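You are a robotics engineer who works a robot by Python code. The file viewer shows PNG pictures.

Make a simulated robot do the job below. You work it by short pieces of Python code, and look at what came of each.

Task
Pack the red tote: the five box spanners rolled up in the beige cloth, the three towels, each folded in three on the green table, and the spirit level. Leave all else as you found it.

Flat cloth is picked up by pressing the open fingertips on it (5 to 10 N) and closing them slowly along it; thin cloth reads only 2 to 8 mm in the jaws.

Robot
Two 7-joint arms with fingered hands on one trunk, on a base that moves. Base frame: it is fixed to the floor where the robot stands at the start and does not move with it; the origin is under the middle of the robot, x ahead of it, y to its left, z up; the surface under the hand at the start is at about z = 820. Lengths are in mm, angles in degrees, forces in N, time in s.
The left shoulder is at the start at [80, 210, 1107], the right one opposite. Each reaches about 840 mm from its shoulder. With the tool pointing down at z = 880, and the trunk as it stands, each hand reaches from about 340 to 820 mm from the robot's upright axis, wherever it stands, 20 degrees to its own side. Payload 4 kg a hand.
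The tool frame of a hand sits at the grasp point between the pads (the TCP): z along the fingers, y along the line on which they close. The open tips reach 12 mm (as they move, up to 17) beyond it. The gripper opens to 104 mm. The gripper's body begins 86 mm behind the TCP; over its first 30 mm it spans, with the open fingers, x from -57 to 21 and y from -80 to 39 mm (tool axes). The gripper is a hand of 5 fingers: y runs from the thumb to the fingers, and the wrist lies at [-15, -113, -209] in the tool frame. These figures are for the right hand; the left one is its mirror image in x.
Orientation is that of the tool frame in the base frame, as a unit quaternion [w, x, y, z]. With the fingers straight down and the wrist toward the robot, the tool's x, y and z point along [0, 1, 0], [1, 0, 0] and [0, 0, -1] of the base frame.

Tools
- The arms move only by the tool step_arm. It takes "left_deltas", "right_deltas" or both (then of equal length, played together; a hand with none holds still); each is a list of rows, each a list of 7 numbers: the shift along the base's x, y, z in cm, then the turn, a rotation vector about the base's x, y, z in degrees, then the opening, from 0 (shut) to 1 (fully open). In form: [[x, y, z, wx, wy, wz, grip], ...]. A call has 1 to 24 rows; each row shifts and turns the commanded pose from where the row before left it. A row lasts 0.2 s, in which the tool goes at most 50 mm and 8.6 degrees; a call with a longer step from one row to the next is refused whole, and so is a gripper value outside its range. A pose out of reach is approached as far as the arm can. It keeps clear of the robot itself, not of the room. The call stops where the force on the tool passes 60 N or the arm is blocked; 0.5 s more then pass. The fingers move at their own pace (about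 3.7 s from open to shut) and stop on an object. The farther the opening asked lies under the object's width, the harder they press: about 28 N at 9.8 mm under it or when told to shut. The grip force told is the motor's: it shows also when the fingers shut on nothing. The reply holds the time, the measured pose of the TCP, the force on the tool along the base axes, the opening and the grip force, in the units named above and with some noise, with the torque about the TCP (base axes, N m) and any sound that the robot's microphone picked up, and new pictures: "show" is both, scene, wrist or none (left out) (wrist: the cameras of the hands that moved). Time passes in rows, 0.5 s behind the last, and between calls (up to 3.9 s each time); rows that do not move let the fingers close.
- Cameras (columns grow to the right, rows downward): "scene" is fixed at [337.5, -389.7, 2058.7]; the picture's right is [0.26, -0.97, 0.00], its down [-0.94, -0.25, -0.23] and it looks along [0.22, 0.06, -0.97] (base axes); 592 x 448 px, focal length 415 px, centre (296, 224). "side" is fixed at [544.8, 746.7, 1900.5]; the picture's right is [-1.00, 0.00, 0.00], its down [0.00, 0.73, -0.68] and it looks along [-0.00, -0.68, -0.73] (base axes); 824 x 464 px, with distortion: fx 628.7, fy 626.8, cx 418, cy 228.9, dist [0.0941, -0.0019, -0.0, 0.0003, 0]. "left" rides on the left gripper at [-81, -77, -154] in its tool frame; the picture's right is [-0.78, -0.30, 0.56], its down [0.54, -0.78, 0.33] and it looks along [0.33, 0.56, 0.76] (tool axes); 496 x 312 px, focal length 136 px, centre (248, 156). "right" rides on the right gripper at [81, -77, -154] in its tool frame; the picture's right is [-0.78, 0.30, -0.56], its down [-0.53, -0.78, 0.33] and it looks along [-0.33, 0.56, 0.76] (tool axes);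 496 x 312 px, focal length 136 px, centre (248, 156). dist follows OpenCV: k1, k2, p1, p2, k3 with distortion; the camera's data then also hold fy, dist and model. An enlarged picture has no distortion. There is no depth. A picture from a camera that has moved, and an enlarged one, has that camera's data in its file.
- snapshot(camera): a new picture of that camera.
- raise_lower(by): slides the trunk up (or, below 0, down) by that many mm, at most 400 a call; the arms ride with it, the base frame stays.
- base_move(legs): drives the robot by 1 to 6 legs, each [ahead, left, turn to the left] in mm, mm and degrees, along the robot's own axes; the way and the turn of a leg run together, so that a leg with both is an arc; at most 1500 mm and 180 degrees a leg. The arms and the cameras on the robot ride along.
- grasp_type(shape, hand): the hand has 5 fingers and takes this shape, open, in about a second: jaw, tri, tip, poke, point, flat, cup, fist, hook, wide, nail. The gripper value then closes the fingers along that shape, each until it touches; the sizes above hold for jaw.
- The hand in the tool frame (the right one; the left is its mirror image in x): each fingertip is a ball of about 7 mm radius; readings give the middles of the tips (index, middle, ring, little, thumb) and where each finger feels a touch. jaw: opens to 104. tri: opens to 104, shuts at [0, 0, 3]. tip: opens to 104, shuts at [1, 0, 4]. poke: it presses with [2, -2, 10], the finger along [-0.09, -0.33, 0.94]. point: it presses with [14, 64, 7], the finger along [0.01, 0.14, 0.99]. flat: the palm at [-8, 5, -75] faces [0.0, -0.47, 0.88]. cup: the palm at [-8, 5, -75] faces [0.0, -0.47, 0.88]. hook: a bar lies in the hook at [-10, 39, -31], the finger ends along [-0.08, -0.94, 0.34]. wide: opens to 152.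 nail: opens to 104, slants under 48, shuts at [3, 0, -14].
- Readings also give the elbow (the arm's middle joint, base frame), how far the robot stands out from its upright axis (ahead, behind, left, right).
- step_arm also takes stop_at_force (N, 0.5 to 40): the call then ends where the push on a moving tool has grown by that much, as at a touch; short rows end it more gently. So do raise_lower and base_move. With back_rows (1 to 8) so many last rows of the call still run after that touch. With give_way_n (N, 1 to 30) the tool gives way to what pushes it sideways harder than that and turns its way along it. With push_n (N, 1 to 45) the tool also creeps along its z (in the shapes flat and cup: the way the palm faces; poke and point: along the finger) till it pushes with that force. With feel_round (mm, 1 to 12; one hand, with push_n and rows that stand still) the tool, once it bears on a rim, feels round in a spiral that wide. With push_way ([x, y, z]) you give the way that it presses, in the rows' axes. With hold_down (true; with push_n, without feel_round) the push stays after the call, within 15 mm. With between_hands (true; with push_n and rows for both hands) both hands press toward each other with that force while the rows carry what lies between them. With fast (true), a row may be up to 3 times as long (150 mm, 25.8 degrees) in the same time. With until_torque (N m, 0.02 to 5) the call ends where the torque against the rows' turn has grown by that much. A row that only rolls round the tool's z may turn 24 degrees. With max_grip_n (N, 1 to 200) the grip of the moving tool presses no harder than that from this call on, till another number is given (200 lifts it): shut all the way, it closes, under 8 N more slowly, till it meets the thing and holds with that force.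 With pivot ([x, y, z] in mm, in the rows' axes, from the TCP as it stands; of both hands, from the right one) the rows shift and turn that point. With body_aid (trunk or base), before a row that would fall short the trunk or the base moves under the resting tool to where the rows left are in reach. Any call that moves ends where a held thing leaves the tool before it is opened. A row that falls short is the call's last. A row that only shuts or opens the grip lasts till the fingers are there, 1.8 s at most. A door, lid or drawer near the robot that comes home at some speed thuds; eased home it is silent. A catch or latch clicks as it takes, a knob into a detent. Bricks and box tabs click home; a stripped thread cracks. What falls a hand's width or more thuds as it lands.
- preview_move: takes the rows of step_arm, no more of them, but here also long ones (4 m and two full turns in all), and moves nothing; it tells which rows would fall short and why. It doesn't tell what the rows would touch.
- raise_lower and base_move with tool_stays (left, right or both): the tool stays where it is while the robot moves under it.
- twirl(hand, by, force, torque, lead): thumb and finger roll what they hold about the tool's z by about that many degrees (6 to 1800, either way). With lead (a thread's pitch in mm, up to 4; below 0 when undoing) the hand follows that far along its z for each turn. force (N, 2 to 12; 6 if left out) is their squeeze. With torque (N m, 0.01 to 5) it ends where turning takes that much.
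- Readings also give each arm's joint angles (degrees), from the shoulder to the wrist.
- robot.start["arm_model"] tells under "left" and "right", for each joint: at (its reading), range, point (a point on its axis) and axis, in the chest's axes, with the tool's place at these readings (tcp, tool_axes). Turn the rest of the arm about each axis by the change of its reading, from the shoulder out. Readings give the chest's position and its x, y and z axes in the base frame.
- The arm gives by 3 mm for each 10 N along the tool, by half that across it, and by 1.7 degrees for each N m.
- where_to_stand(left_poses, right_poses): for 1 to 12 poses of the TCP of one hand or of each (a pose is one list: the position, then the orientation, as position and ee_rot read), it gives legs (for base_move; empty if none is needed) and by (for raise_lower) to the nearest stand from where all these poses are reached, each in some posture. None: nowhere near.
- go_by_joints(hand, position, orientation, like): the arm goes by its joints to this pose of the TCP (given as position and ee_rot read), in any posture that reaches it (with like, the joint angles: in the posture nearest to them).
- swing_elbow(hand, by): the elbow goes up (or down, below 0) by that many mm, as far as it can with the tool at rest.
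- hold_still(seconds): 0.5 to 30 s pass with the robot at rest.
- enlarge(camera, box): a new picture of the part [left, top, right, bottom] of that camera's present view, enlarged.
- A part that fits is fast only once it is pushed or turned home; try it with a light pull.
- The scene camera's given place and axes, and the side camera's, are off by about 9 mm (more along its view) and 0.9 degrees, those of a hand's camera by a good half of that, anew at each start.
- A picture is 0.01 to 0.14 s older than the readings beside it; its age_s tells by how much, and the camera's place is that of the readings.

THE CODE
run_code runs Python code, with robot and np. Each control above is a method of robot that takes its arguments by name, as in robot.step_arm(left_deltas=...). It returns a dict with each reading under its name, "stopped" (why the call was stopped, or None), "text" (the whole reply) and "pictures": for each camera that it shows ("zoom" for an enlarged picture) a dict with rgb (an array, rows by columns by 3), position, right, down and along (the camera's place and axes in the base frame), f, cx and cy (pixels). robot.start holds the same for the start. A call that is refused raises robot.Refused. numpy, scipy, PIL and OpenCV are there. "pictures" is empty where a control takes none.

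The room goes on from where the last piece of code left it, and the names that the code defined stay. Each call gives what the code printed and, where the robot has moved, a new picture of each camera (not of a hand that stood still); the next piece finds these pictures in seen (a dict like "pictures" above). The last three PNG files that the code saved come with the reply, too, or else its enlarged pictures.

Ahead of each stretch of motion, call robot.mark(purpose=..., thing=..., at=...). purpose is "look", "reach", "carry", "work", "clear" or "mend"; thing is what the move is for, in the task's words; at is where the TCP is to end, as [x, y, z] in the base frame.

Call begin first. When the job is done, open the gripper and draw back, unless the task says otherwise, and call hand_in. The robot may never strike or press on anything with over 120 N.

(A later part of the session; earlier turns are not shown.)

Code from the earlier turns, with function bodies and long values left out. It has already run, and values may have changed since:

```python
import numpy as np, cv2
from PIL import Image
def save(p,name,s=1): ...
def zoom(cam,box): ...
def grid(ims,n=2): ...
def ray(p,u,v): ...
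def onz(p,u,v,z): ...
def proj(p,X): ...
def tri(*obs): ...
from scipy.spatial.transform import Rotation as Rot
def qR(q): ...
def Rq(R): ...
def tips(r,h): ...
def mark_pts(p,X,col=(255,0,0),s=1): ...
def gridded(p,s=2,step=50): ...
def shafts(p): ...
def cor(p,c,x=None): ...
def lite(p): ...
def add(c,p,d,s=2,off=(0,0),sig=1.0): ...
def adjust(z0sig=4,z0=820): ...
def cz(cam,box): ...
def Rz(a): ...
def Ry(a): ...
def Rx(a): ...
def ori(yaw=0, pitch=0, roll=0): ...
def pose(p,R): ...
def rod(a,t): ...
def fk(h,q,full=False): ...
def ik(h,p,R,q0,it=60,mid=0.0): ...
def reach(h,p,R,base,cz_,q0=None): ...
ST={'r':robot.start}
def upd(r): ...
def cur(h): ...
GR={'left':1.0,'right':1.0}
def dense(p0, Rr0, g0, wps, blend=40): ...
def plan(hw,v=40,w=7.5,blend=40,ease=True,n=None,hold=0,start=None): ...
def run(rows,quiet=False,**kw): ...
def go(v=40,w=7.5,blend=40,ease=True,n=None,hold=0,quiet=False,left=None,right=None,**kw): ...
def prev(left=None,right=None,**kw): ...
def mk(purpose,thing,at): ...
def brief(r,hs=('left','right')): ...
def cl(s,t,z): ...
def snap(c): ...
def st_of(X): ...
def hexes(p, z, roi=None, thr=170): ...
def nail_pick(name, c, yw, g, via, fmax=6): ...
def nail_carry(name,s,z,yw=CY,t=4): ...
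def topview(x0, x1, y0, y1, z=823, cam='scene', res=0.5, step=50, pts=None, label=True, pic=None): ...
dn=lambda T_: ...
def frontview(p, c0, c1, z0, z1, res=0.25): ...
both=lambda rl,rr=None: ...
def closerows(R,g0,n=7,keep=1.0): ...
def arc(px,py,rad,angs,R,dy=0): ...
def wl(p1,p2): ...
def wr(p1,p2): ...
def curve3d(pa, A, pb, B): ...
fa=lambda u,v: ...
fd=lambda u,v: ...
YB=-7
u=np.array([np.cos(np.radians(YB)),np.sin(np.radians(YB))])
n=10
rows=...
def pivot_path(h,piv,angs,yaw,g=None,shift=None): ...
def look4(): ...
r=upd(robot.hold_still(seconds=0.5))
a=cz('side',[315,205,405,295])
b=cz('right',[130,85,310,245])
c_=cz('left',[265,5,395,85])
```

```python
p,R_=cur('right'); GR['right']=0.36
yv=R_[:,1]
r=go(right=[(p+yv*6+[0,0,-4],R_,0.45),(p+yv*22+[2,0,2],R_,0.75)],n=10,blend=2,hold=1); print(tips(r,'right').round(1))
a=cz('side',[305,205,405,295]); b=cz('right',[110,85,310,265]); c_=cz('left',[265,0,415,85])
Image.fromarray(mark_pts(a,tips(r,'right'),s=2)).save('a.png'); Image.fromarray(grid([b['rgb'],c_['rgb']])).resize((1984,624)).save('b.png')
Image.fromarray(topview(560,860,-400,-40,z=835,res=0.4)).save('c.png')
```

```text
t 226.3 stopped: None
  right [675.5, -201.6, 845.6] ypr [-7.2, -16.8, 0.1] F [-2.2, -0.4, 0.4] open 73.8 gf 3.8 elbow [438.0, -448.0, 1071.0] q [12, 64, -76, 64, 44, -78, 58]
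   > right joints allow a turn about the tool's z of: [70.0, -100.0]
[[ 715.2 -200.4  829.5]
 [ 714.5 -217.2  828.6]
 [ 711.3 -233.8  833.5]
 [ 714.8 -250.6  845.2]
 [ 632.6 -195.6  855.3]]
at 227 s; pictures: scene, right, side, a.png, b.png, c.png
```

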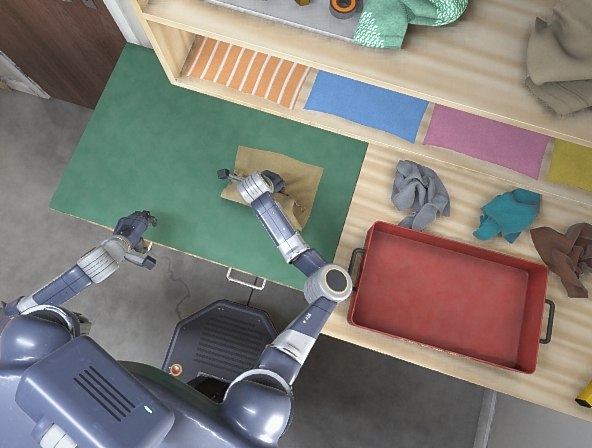

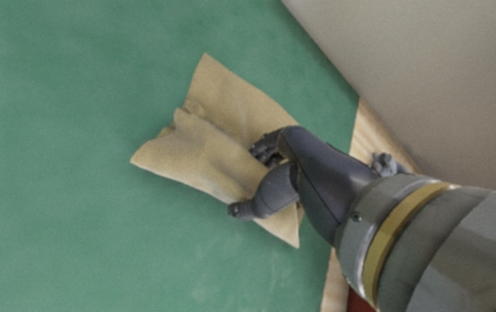

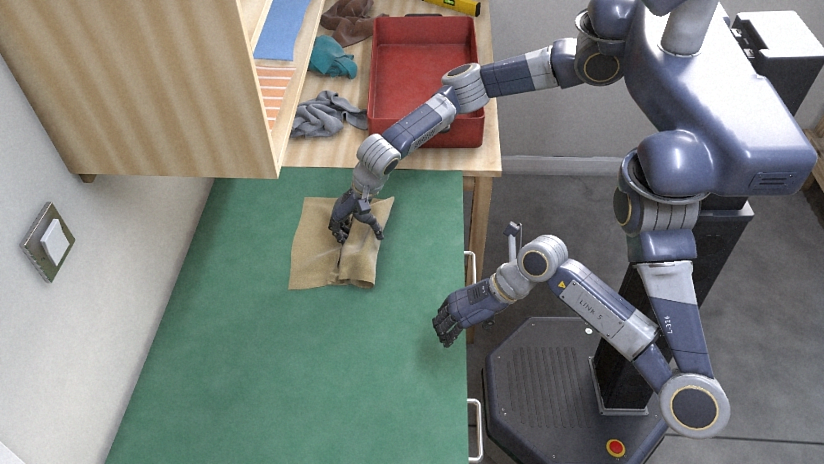

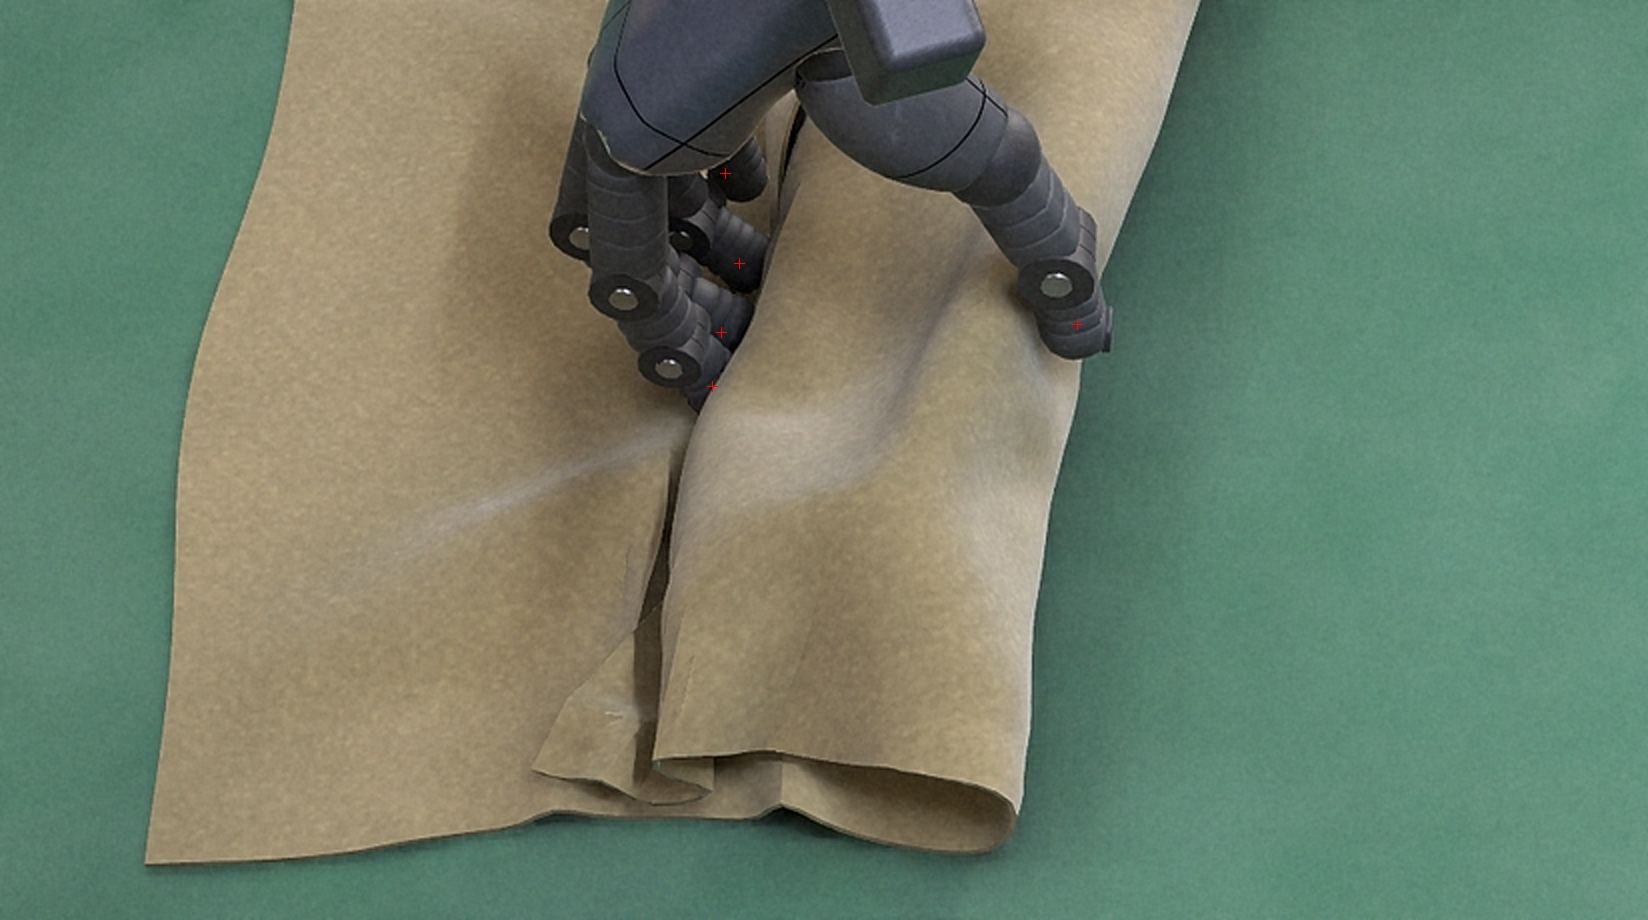

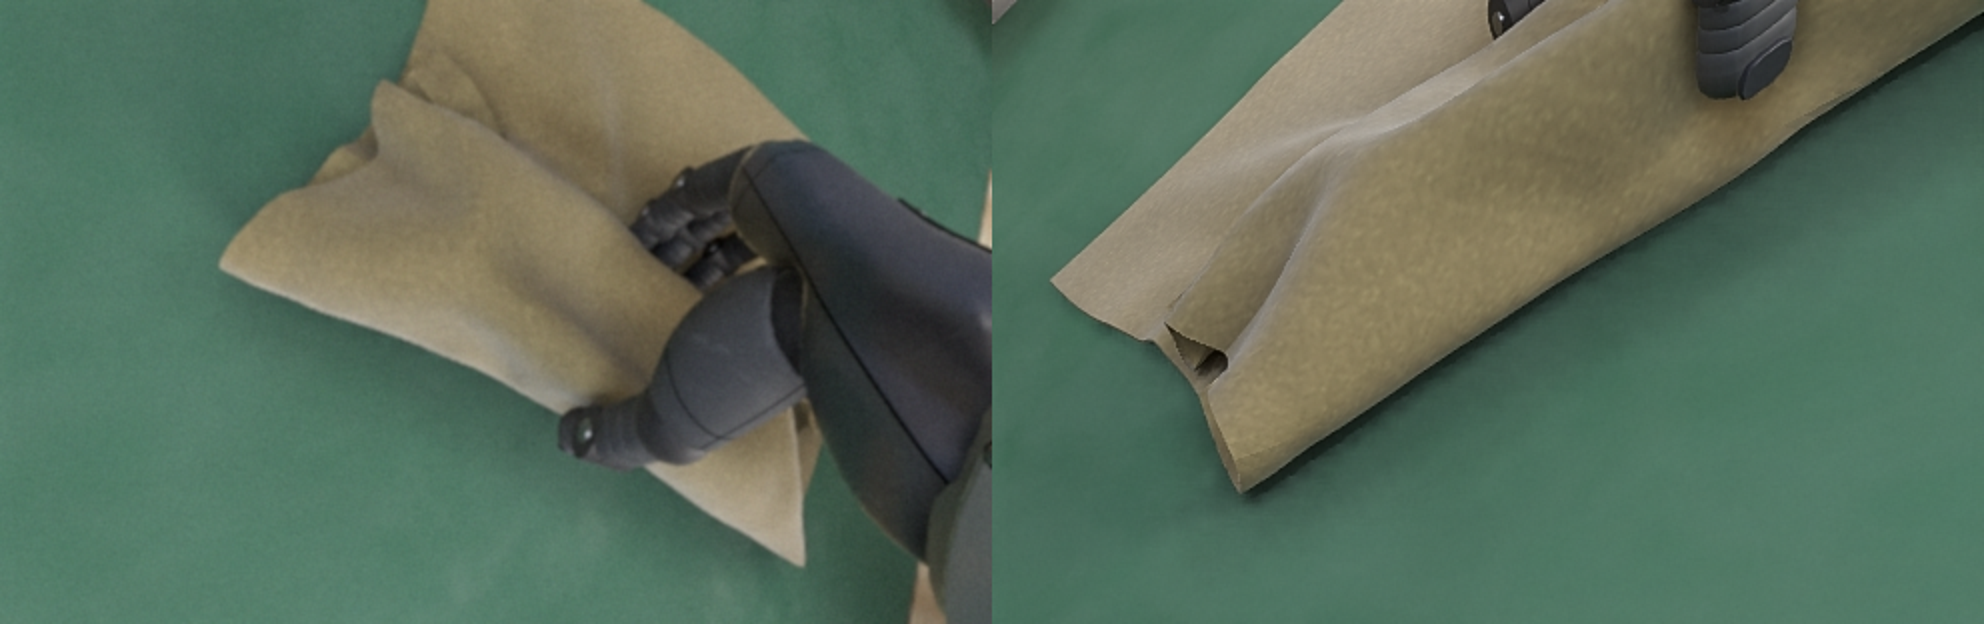

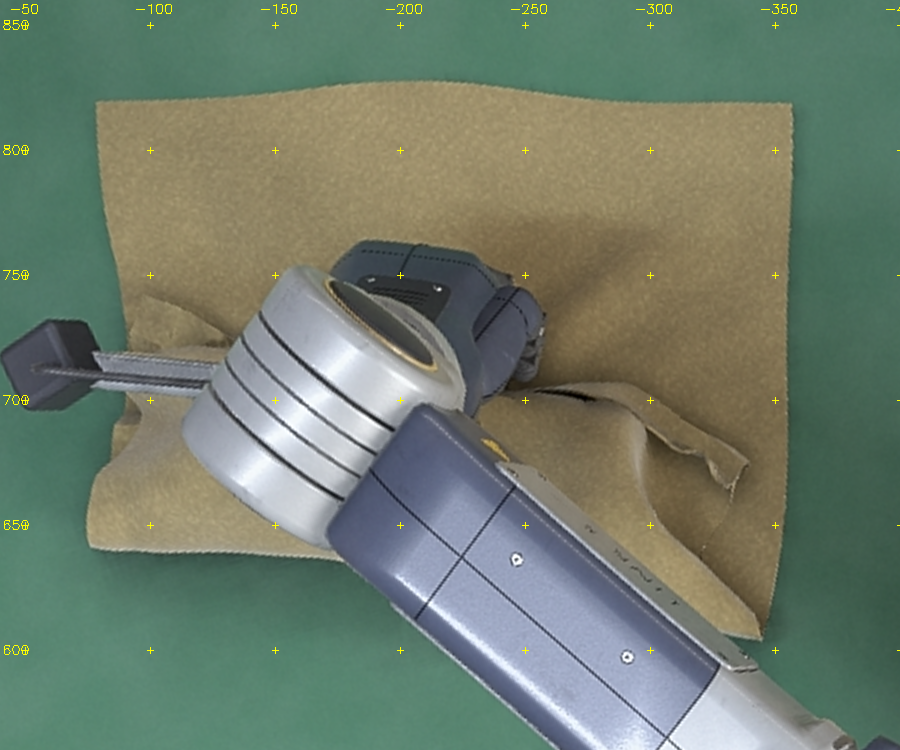

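```python
p,R_=cur('right')
mk('work','beige cloth roll',[600,-205,800])
r=go(right=[(p+[8,0,10],R_,0.9),(p+[4,0,55],ori(YB,-5),1.0),([615,-195,890],ori(YB,27),1.0)],v=22,blend=15,max_grip_n=200,quiet=True)
r=upd(robot.grasp_type(shape='flat',hand='right')); GR['right']=1.0; brief(r,['right'])
print(r['right_fingertips']); print(tips(r,'right').round(1))
a=cz('side',[305,195,425,295]); b=cz('right',[110,60,330,265])
Image.fromarray(grid([a['rgb'],b['rgb']])).save('a.png')
Image.fromarray(topview(560,860,-400,-40,z=835,res=0.4)).save('c.png')
```

```text
t 229.6 stopped: None
  right [615.0, -195.6, 890.2] ypr [-7.3, 26.8, 0.2] F [1.1, 0.9, -0.7] open 96.0 gf 0.0 elbow [403.0, -487.0, 1039.0] q [23, 56, -104, 101, -10, -89, 95]
[[11.5, 91.4, -21.2], [-10.9, 102.2, -15.5], [-32.6, 94.4, -22.2], [-53.0, 71.3, -30.6], [45.9, 54.1, -45.6]]
[[ 687.9 -193.4  950.3]
 [ 697.2 -217.1  950.1]
 [ 684.6 -237.4  952.5]
 [ 657.8 -254.6  949.5]
 [ 648.3 -153.7  955.4]]
at 230 s; pictures: scene, right, side, a.png, c.png
```

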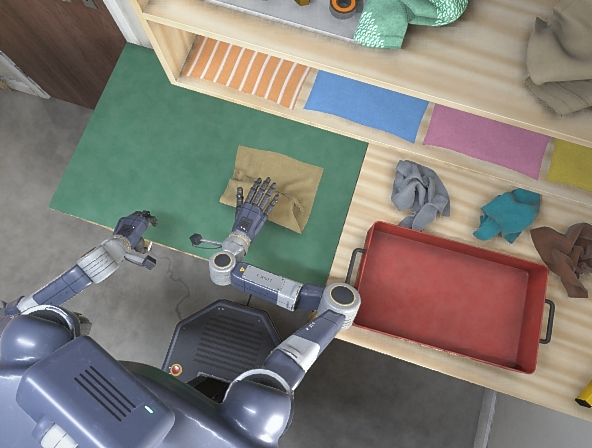

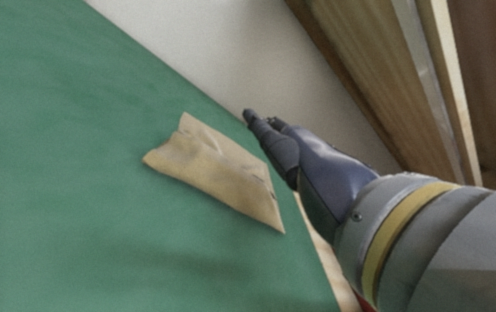

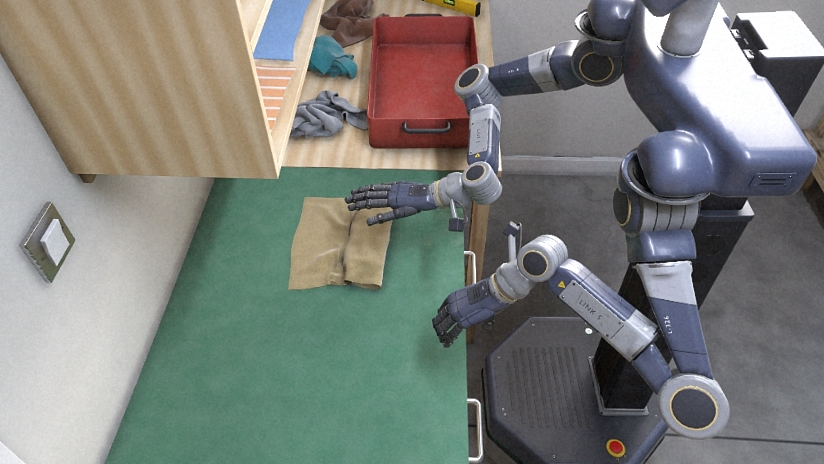

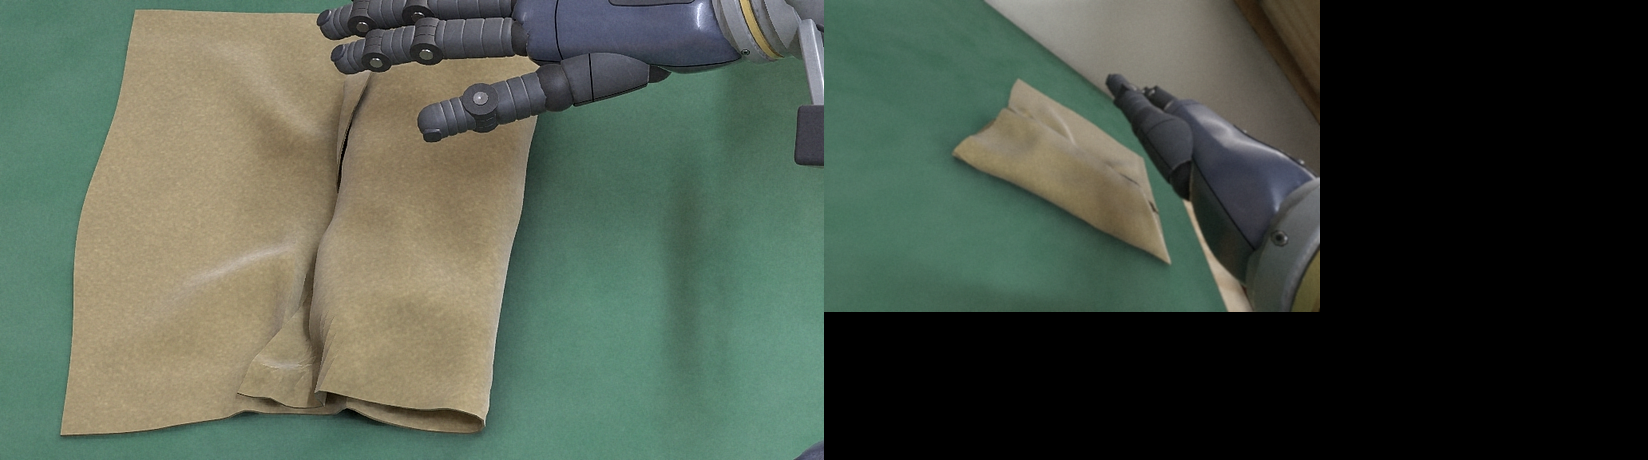

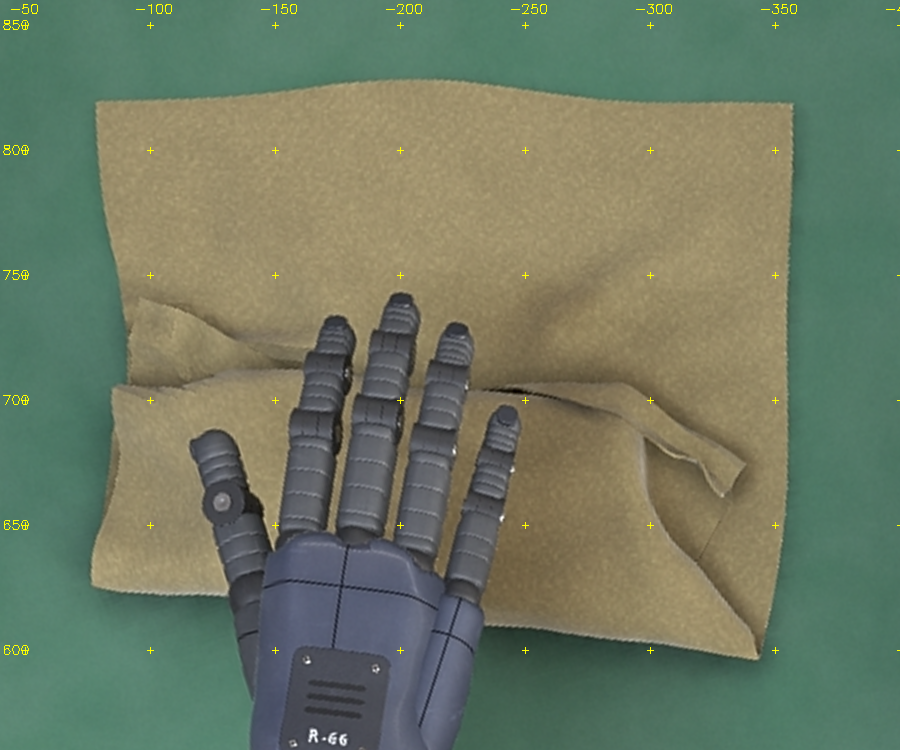

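```python
a=cz('side',[325,205,385,265]); b=cz('scene',[262,190,312,230]); c_=cz('right',[225,145,295,225])
Image.fromarray(grid([a['rgb'],b['rgb'],c_['rgb'],cz('left',[270,0,420,85])['rgb']])).save('a.png')
```

```text
at 230 s; pictures: a.png
```

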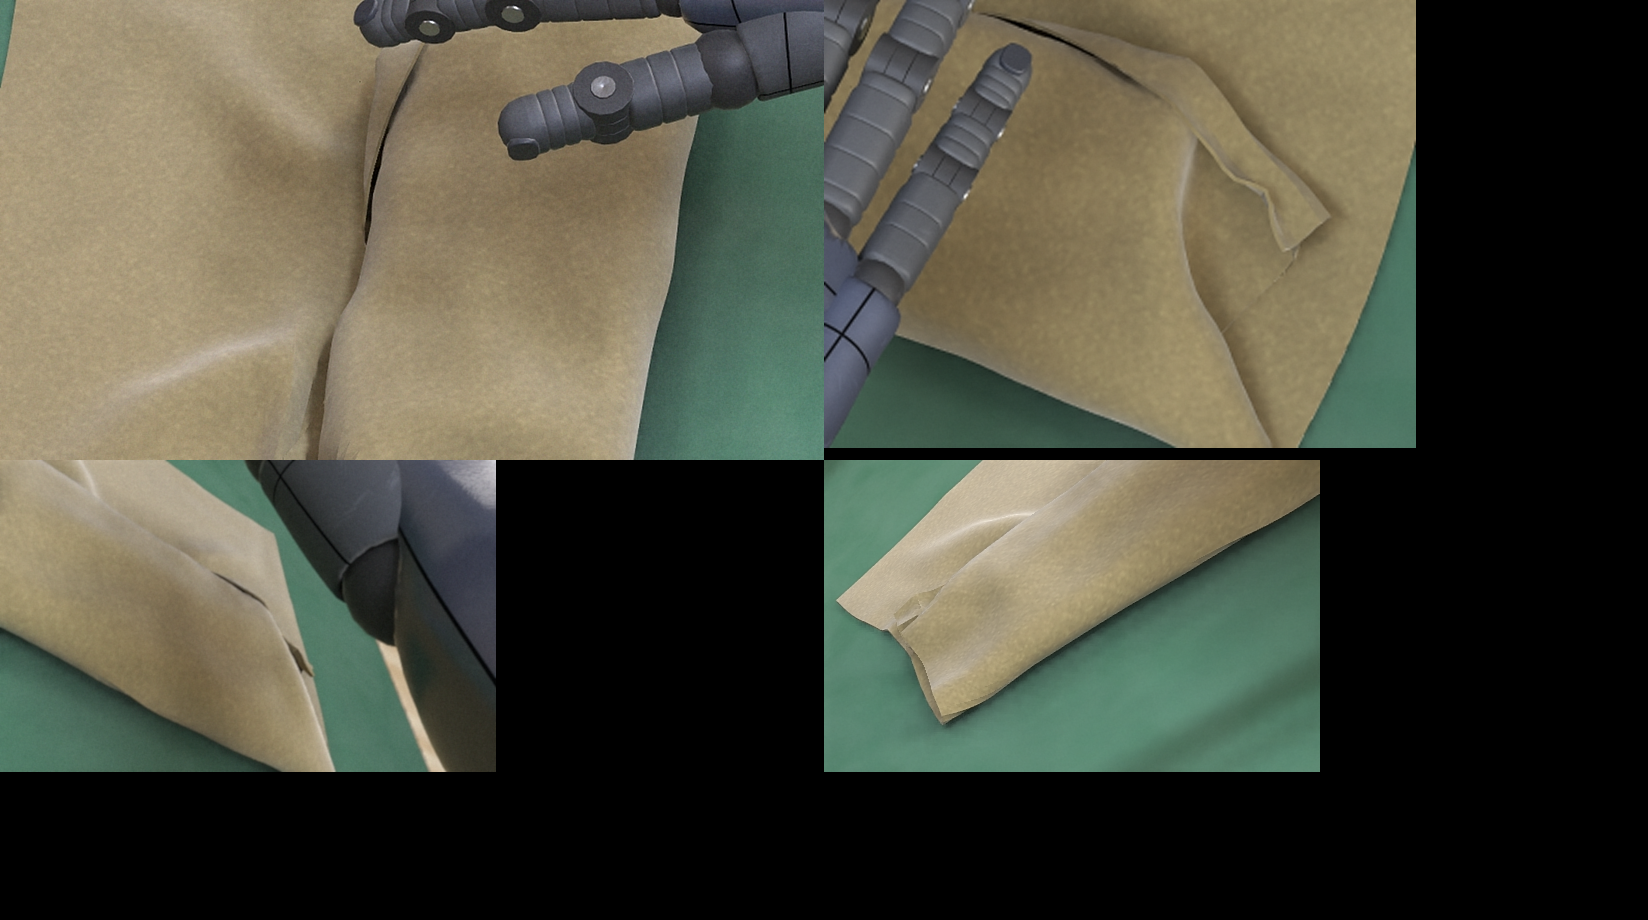

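```python
RF=ori(-6,31)
r=go(right=[([622,-193,802],RF,1.0)],v=22,quiet=True); print(tips(r,'right').round(1))
r=run({'right_deltas':[[0,0,-0.2,0,0,0,1.0]]*2+[[0,0,0,0,0,0,1.0]]*4},push_n=4,push_way=[0,0,-1]); print(tips(r,'right').round(1))
u=np.array([np.cos(np.radians(-5)),np.sin(np.radians(-5))])
r=run({'right_deltas':[[float(.5*u[0]),float(.5*u[1]),0,0,0,0,1.0]]*14},push_n=4,push_way=[0,0,-1]); print(tips(r,'right').round(1))
a=cz('side',[285,195,415,295]); b=cz('right',[0,30,300,312])
Image.fromarray(grid([a['rgb'],b['rgb']])).save('a.png')
Image.fromarray(topview(560,860,-400,-40,z=835,res=0.4)).save('c.png')
```

```text
[[ 692.9 -188.8  871.9]
 [ 701.8 -212.3  873.1]
 [ 688.7 -232.7  872.5]
 [ 661.1 -252.1  873. ]
 [ 650.3 -156.2  870.8]]
t 233.0 stopped: None
  right [621.3, -193.9, 787.4] ypr [-5.8, 31.1, -0.2] F [0.9, -0.7, 0.3] open 0.0 gf 0.0 elbow [384.0, -471.0, 1007.0] q [21, 47, -114, 84, -24, -80, 109]
   > left_mean force: [-1.3, -1.2, 1.3]
   > right_mean force: [0.87, 0.16, -0.25]
   > right joints allow a turn about the tool's z of: [110.0, -360.0]
[[ 692.5 -189.3  857.5]
 [ 701.4 -212.8  858.7]
 [ 688.3 -233.2  858.1]
 [ 662.5 -252.3  857.7]
 [ 649.9 -156.7  856.4]]
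t 236.3 stopped: None
  right [691.5, -198.3, 784.8] ypr [-5.7, 31.1, 0.3] F [-3.4, 2.1, 2.4] open 0.0 gf 0.0 elbow [399.0, -460.0, 1018.0] q [17, 50, -107, 72, -21, -68, 108]
   > right joints allow a turn about the tool's z of: [110.0, -360.0]
[[ 762.7 -193.8  854.9]
 [ 771.7 -217.3  856. ]
 [ 758.7 -237.7  855.2]
 [ 732.9 -257.   854.7]
 [ 718.9 -161.   853.7]]
at 237 s; pictures: scene, right, side, a.png, c.png
```

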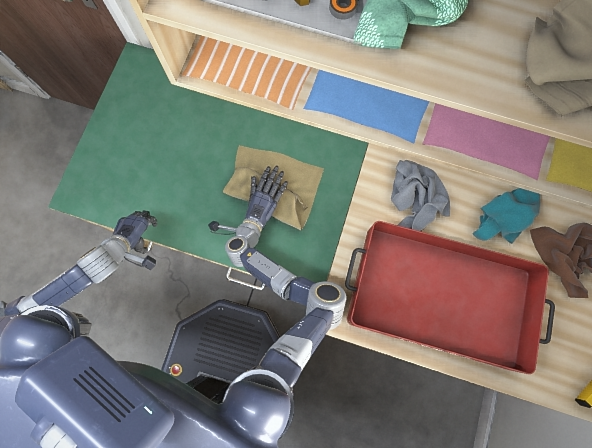

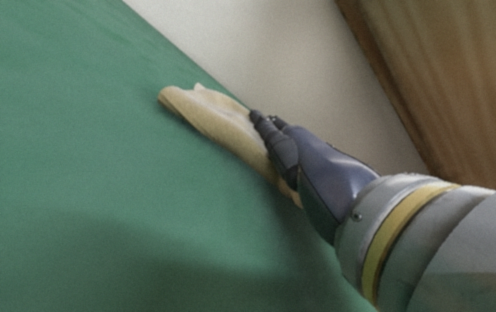

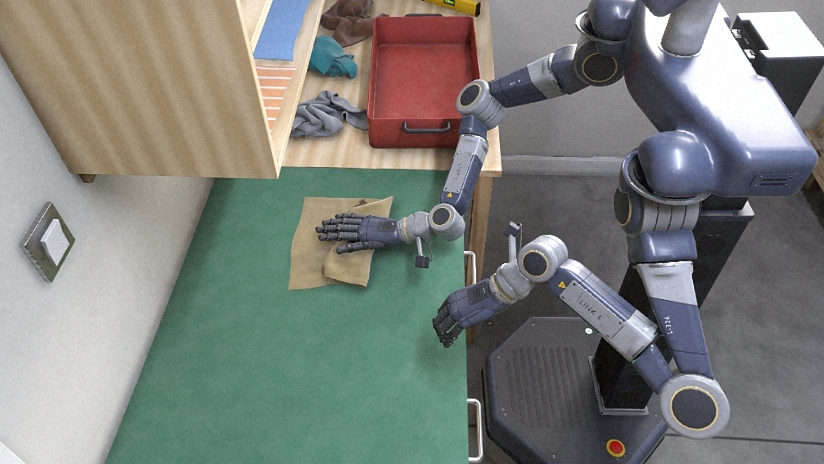

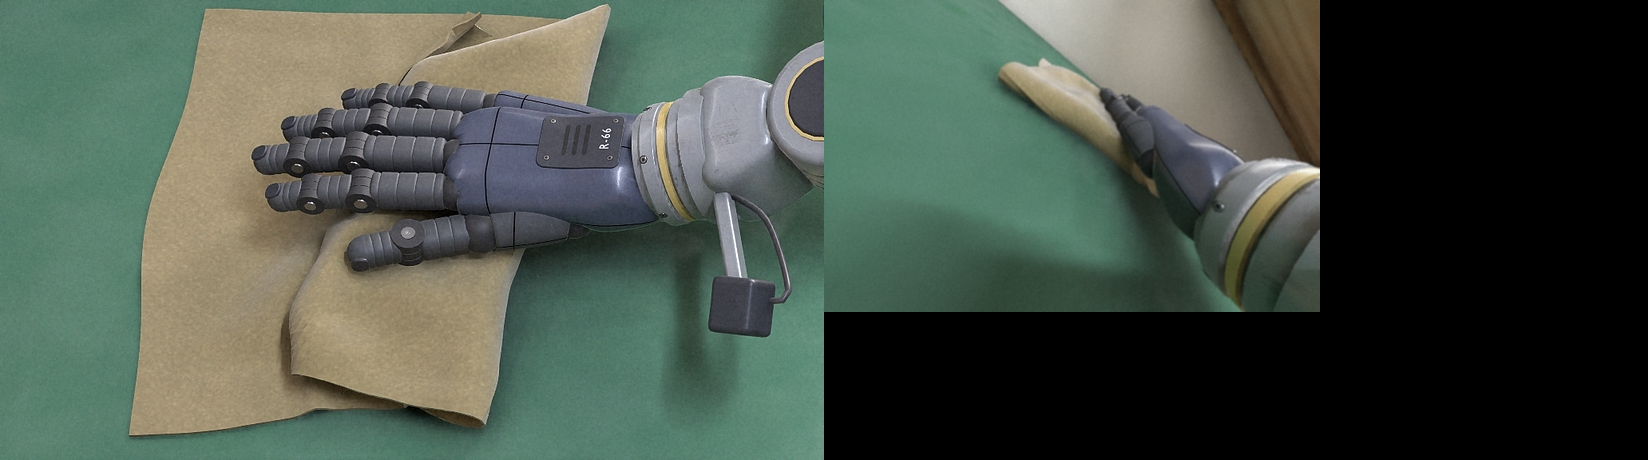

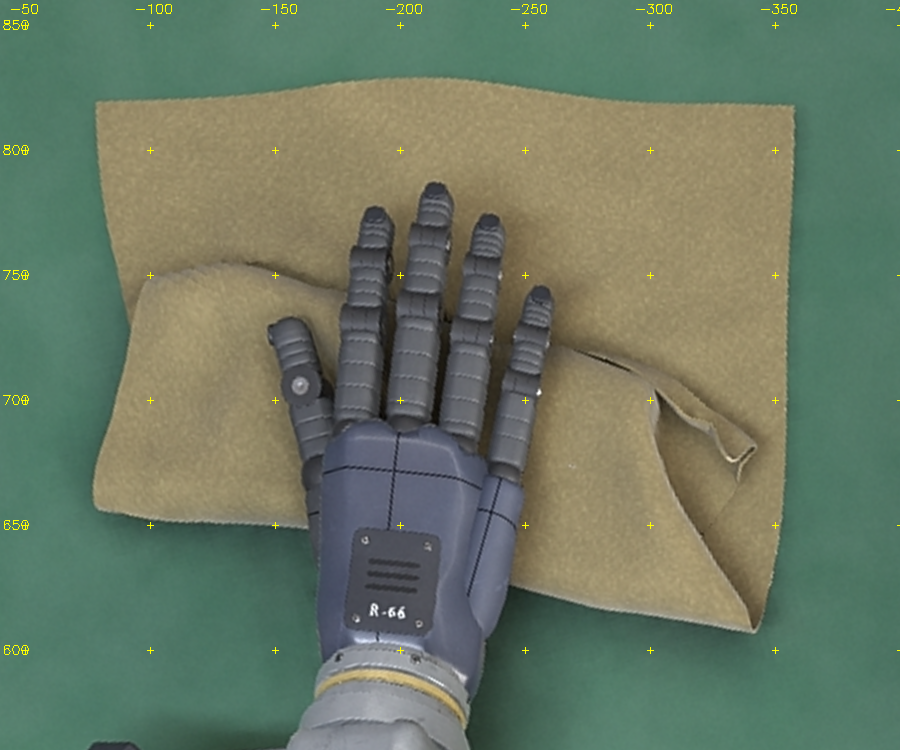

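```python
import inspect
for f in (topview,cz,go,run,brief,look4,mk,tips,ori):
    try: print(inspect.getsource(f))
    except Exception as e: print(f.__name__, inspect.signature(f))
p=snap('scene'); 
from PIL import Image
Image.fromarray(p['rgb']).resize((1184,896)).save('a.png')
im=topview(540,900,-400,-20,z=830)
print(type(im))
im.save('b.png')
z=cz('side',[430,130,610,260]) 
```

```text
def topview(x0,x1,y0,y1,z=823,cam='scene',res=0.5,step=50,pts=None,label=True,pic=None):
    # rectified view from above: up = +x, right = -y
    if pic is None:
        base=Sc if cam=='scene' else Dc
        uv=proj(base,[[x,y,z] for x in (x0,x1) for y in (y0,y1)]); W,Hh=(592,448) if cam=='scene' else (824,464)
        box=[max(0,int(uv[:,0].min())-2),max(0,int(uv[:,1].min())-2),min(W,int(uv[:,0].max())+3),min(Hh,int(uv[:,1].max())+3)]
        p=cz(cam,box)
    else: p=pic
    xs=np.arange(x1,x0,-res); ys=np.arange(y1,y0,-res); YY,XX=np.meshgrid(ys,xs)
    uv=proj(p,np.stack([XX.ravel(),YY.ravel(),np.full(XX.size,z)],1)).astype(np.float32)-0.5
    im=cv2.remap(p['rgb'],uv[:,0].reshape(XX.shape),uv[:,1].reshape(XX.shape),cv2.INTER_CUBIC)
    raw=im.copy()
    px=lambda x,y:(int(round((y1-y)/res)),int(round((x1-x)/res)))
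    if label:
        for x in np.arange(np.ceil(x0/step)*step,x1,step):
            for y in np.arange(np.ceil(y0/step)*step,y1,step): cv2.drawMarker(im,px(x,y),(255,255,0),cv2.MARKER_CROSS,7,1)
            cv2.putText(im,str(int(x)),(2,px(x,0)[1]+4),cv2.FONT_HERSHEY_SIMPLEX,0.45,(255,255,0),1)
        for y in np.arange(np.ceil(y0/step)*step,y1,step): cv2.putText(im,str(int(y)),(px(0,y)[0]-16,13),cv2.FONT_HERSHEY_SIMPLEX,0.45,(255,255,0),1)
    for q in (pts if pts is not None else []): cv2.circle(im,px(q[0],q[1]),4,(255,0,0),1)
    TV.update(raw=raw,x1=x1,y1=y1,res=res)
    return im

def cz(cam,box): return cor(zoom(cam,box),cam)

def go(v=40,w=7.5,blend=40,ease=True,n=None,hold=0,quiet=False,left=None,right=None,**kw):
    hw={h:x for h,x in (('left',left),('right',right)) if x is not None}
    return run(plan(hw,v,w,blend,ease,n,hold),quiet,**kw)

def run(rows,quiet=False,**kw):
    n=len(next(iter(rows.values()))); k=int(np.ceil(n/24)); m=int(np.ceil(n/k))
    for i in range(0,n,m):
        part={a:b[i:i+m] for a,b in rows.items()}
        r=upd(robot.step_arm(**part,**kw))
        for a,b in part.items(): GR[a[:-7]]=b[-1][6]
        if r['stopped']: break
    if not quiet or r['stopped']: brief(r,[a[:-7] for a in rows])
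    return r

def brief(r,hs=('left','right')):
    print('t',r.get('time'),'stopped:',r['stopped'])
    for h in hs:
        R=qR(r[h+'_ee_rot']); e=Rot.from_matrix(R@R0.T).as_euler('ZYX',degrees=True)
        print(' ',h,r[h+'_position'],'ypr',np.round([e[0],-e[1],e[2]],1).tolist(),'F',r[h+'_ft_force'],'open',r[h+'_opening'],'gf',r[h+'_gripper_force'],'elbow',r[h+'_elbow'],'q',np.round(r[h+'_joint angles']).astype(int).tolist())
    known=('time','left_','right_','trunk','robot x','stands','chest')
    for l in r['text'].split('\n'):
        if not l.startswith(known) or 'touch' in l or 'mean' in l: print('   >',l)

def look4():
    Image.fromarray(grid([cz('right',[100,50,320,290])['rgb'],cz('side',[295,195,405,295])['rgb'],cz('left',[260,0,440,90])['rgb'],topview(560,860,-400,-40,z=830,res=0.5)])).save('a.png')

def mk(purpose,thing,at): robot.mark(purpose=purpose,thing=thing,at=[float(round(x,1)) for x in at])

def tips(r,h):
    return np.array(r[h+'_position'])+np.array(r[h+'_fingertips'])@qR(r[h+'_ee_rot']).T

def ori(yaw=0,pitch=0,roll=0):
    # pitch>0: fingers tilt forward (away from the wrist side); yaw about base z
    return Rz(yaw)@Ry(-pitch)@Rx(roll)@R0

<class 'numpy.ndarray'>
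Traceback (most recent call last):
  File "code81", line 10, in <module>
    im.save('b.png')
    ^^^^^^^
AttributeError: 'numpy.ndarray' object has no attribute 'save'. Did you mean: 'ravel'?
at 237 s; pictures: a.png
```

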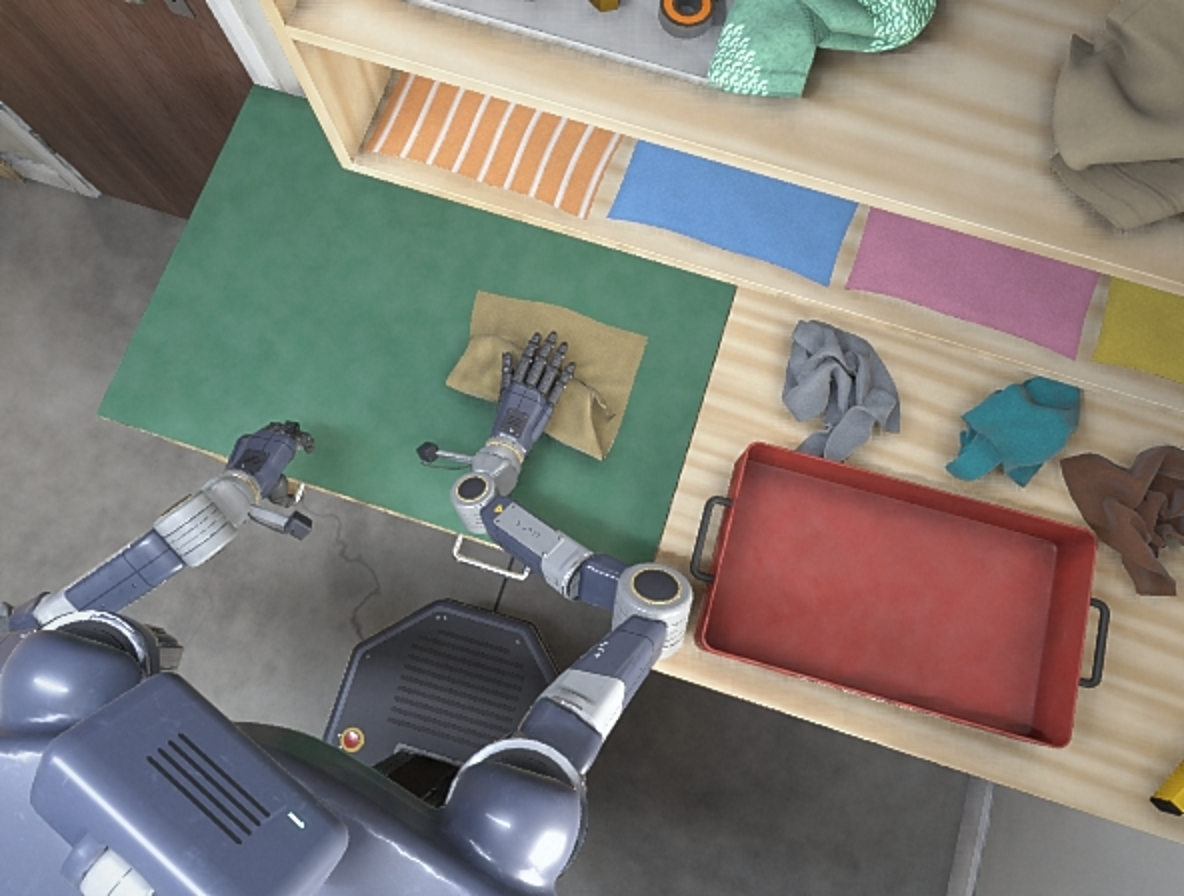

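```python
Image.fromarray(topview(540,900,-400,-20,z=830,res=0.4)).save('a.png')
ps=snap('side'); Image.fromarray(ps['rgb']).resize((1648,928)).save('b.png')
Image.fromarray(grid([cz('right',[100,50,320,290])['rgb'],cz('side',[270,185,410,295])['rgb'],cz('left',[260,0,440,90])['rgb'],snap('right')['rgb']])).save('c.png')
brief(ST['r']); print(tips(ST['r'],'right').round(0))
```

```text
t 236.3 stopped: None
  left [457.1, 70.3, 895.6] ypr [4.9, -0.1, -0.1] F [-0.6, -0.5, 1.1] open 61.4 gf 0.1 elbow [141.0, 283.0, 1022.0] q [95, 51, -113, 135, 20, -78, 48]
  right [691.5, -198.3, 784.8] ypr [-5.7, 31.1, 0.3] F [-3.4, 2.1, 2.4] open 0.0 gf 0.0 elbow [399.0, -460.0, 1018.0] q [17, 50, -107, 72, -21, -68, 108]
   > right joints allow a turn about the tool's z of: [110.0, -360.0]
[[ 763. -194.  855.]
 [ 772. -217.  856.]
 [ 759. -238.  855.]
 [ 733. -257.  855.]
 [ 719. -161.  854.]]
at 237 s; pictures: a.png, b.png, c.png
```

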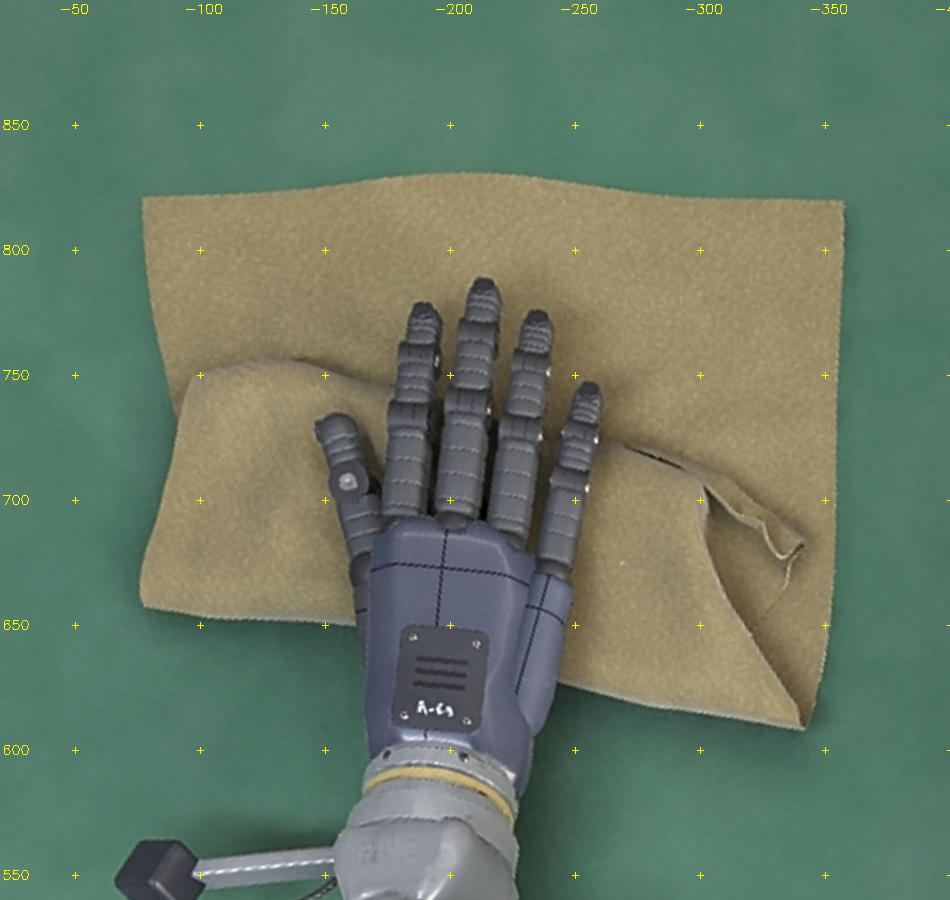

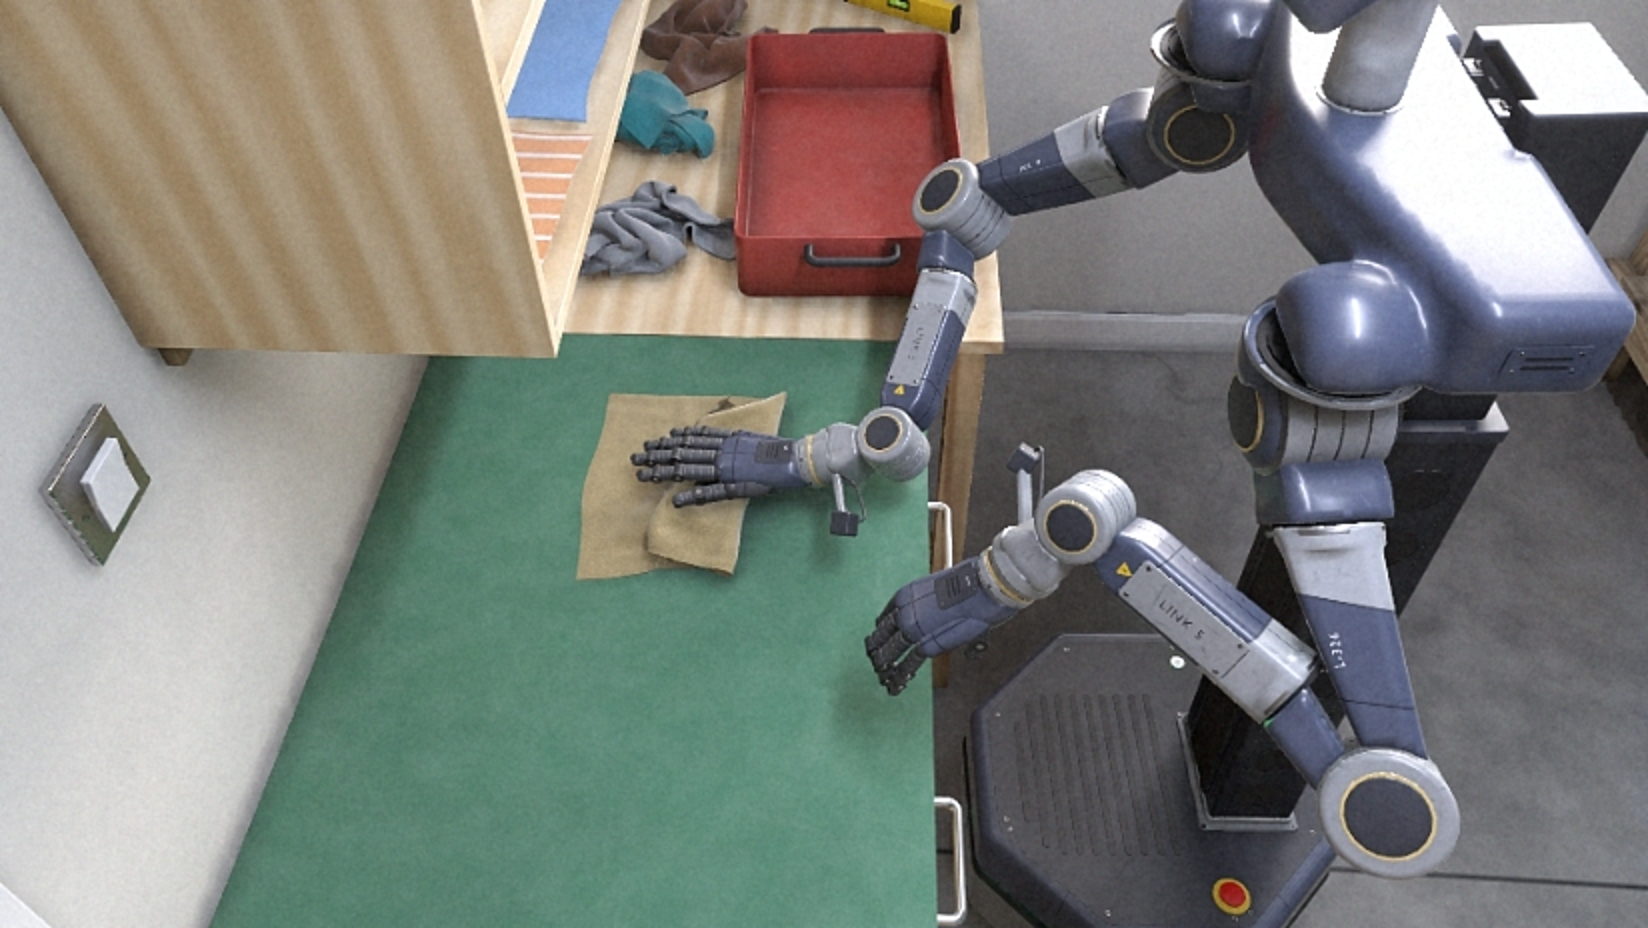

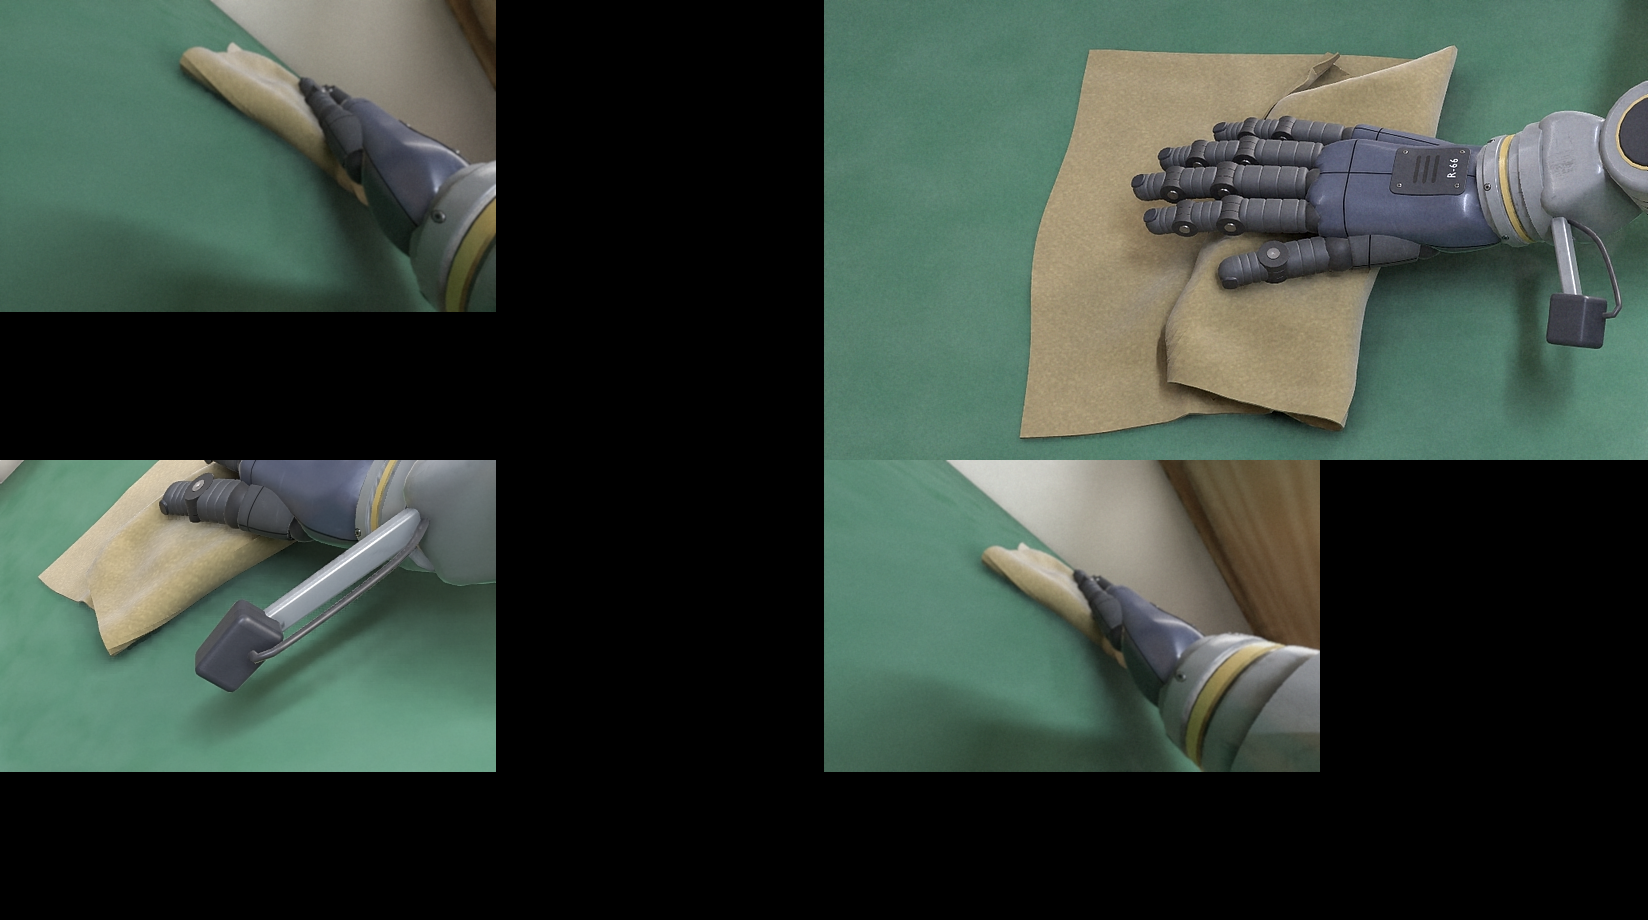

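```python
p0=np.array(ST['r']['right_position'])
mk('work','beige cloth with the box spanners',p0+[55,0,0])
# pivot about the middle of the package under the hand
piv=(np.array([690,-200,845])-p0).tolist()
rows=[[0.5,-0.02,0,0,0,0.9,1.0]]*11
r=upd(robot.step_arm(right_deltas=rows,push_n=4,push_way=[0,0,-1],pivot=piv)); brief(r,['right']); print(tips(r,'right').round(0))
Image.fromarray(topview(560,920,-400,-20,z=830,res=0.4)).save('a.png')
Image.fromarray(grid([cz('right',[100,50,320,290])['rgb'],cz('side',[260,185,400,295])['rgb']])).save('c.png')
```

```text
t 239.4 stopped: None
  right [746.0, -201.1, 785.1] ypr [4.3, 31.1, -0.3] F [-1.4, 0.2, 4.5] open 0.0 gf 0.1 elbow [410.0, -468.0, 1037.0] q [18, 55, -106, 63, -22, -48, 108]
   > right joints allow a turn about the tool's z of: [120.0, -150.0]
[[ 815. -184.  855.]
 [ 828. -206.  856.]
 [ 819. -228.  856.]
 [ 797. -251.  855.]
 [ 768. -159.  855.]]
at 239 s; pictures: scene, right, side, a.png, c.png
```

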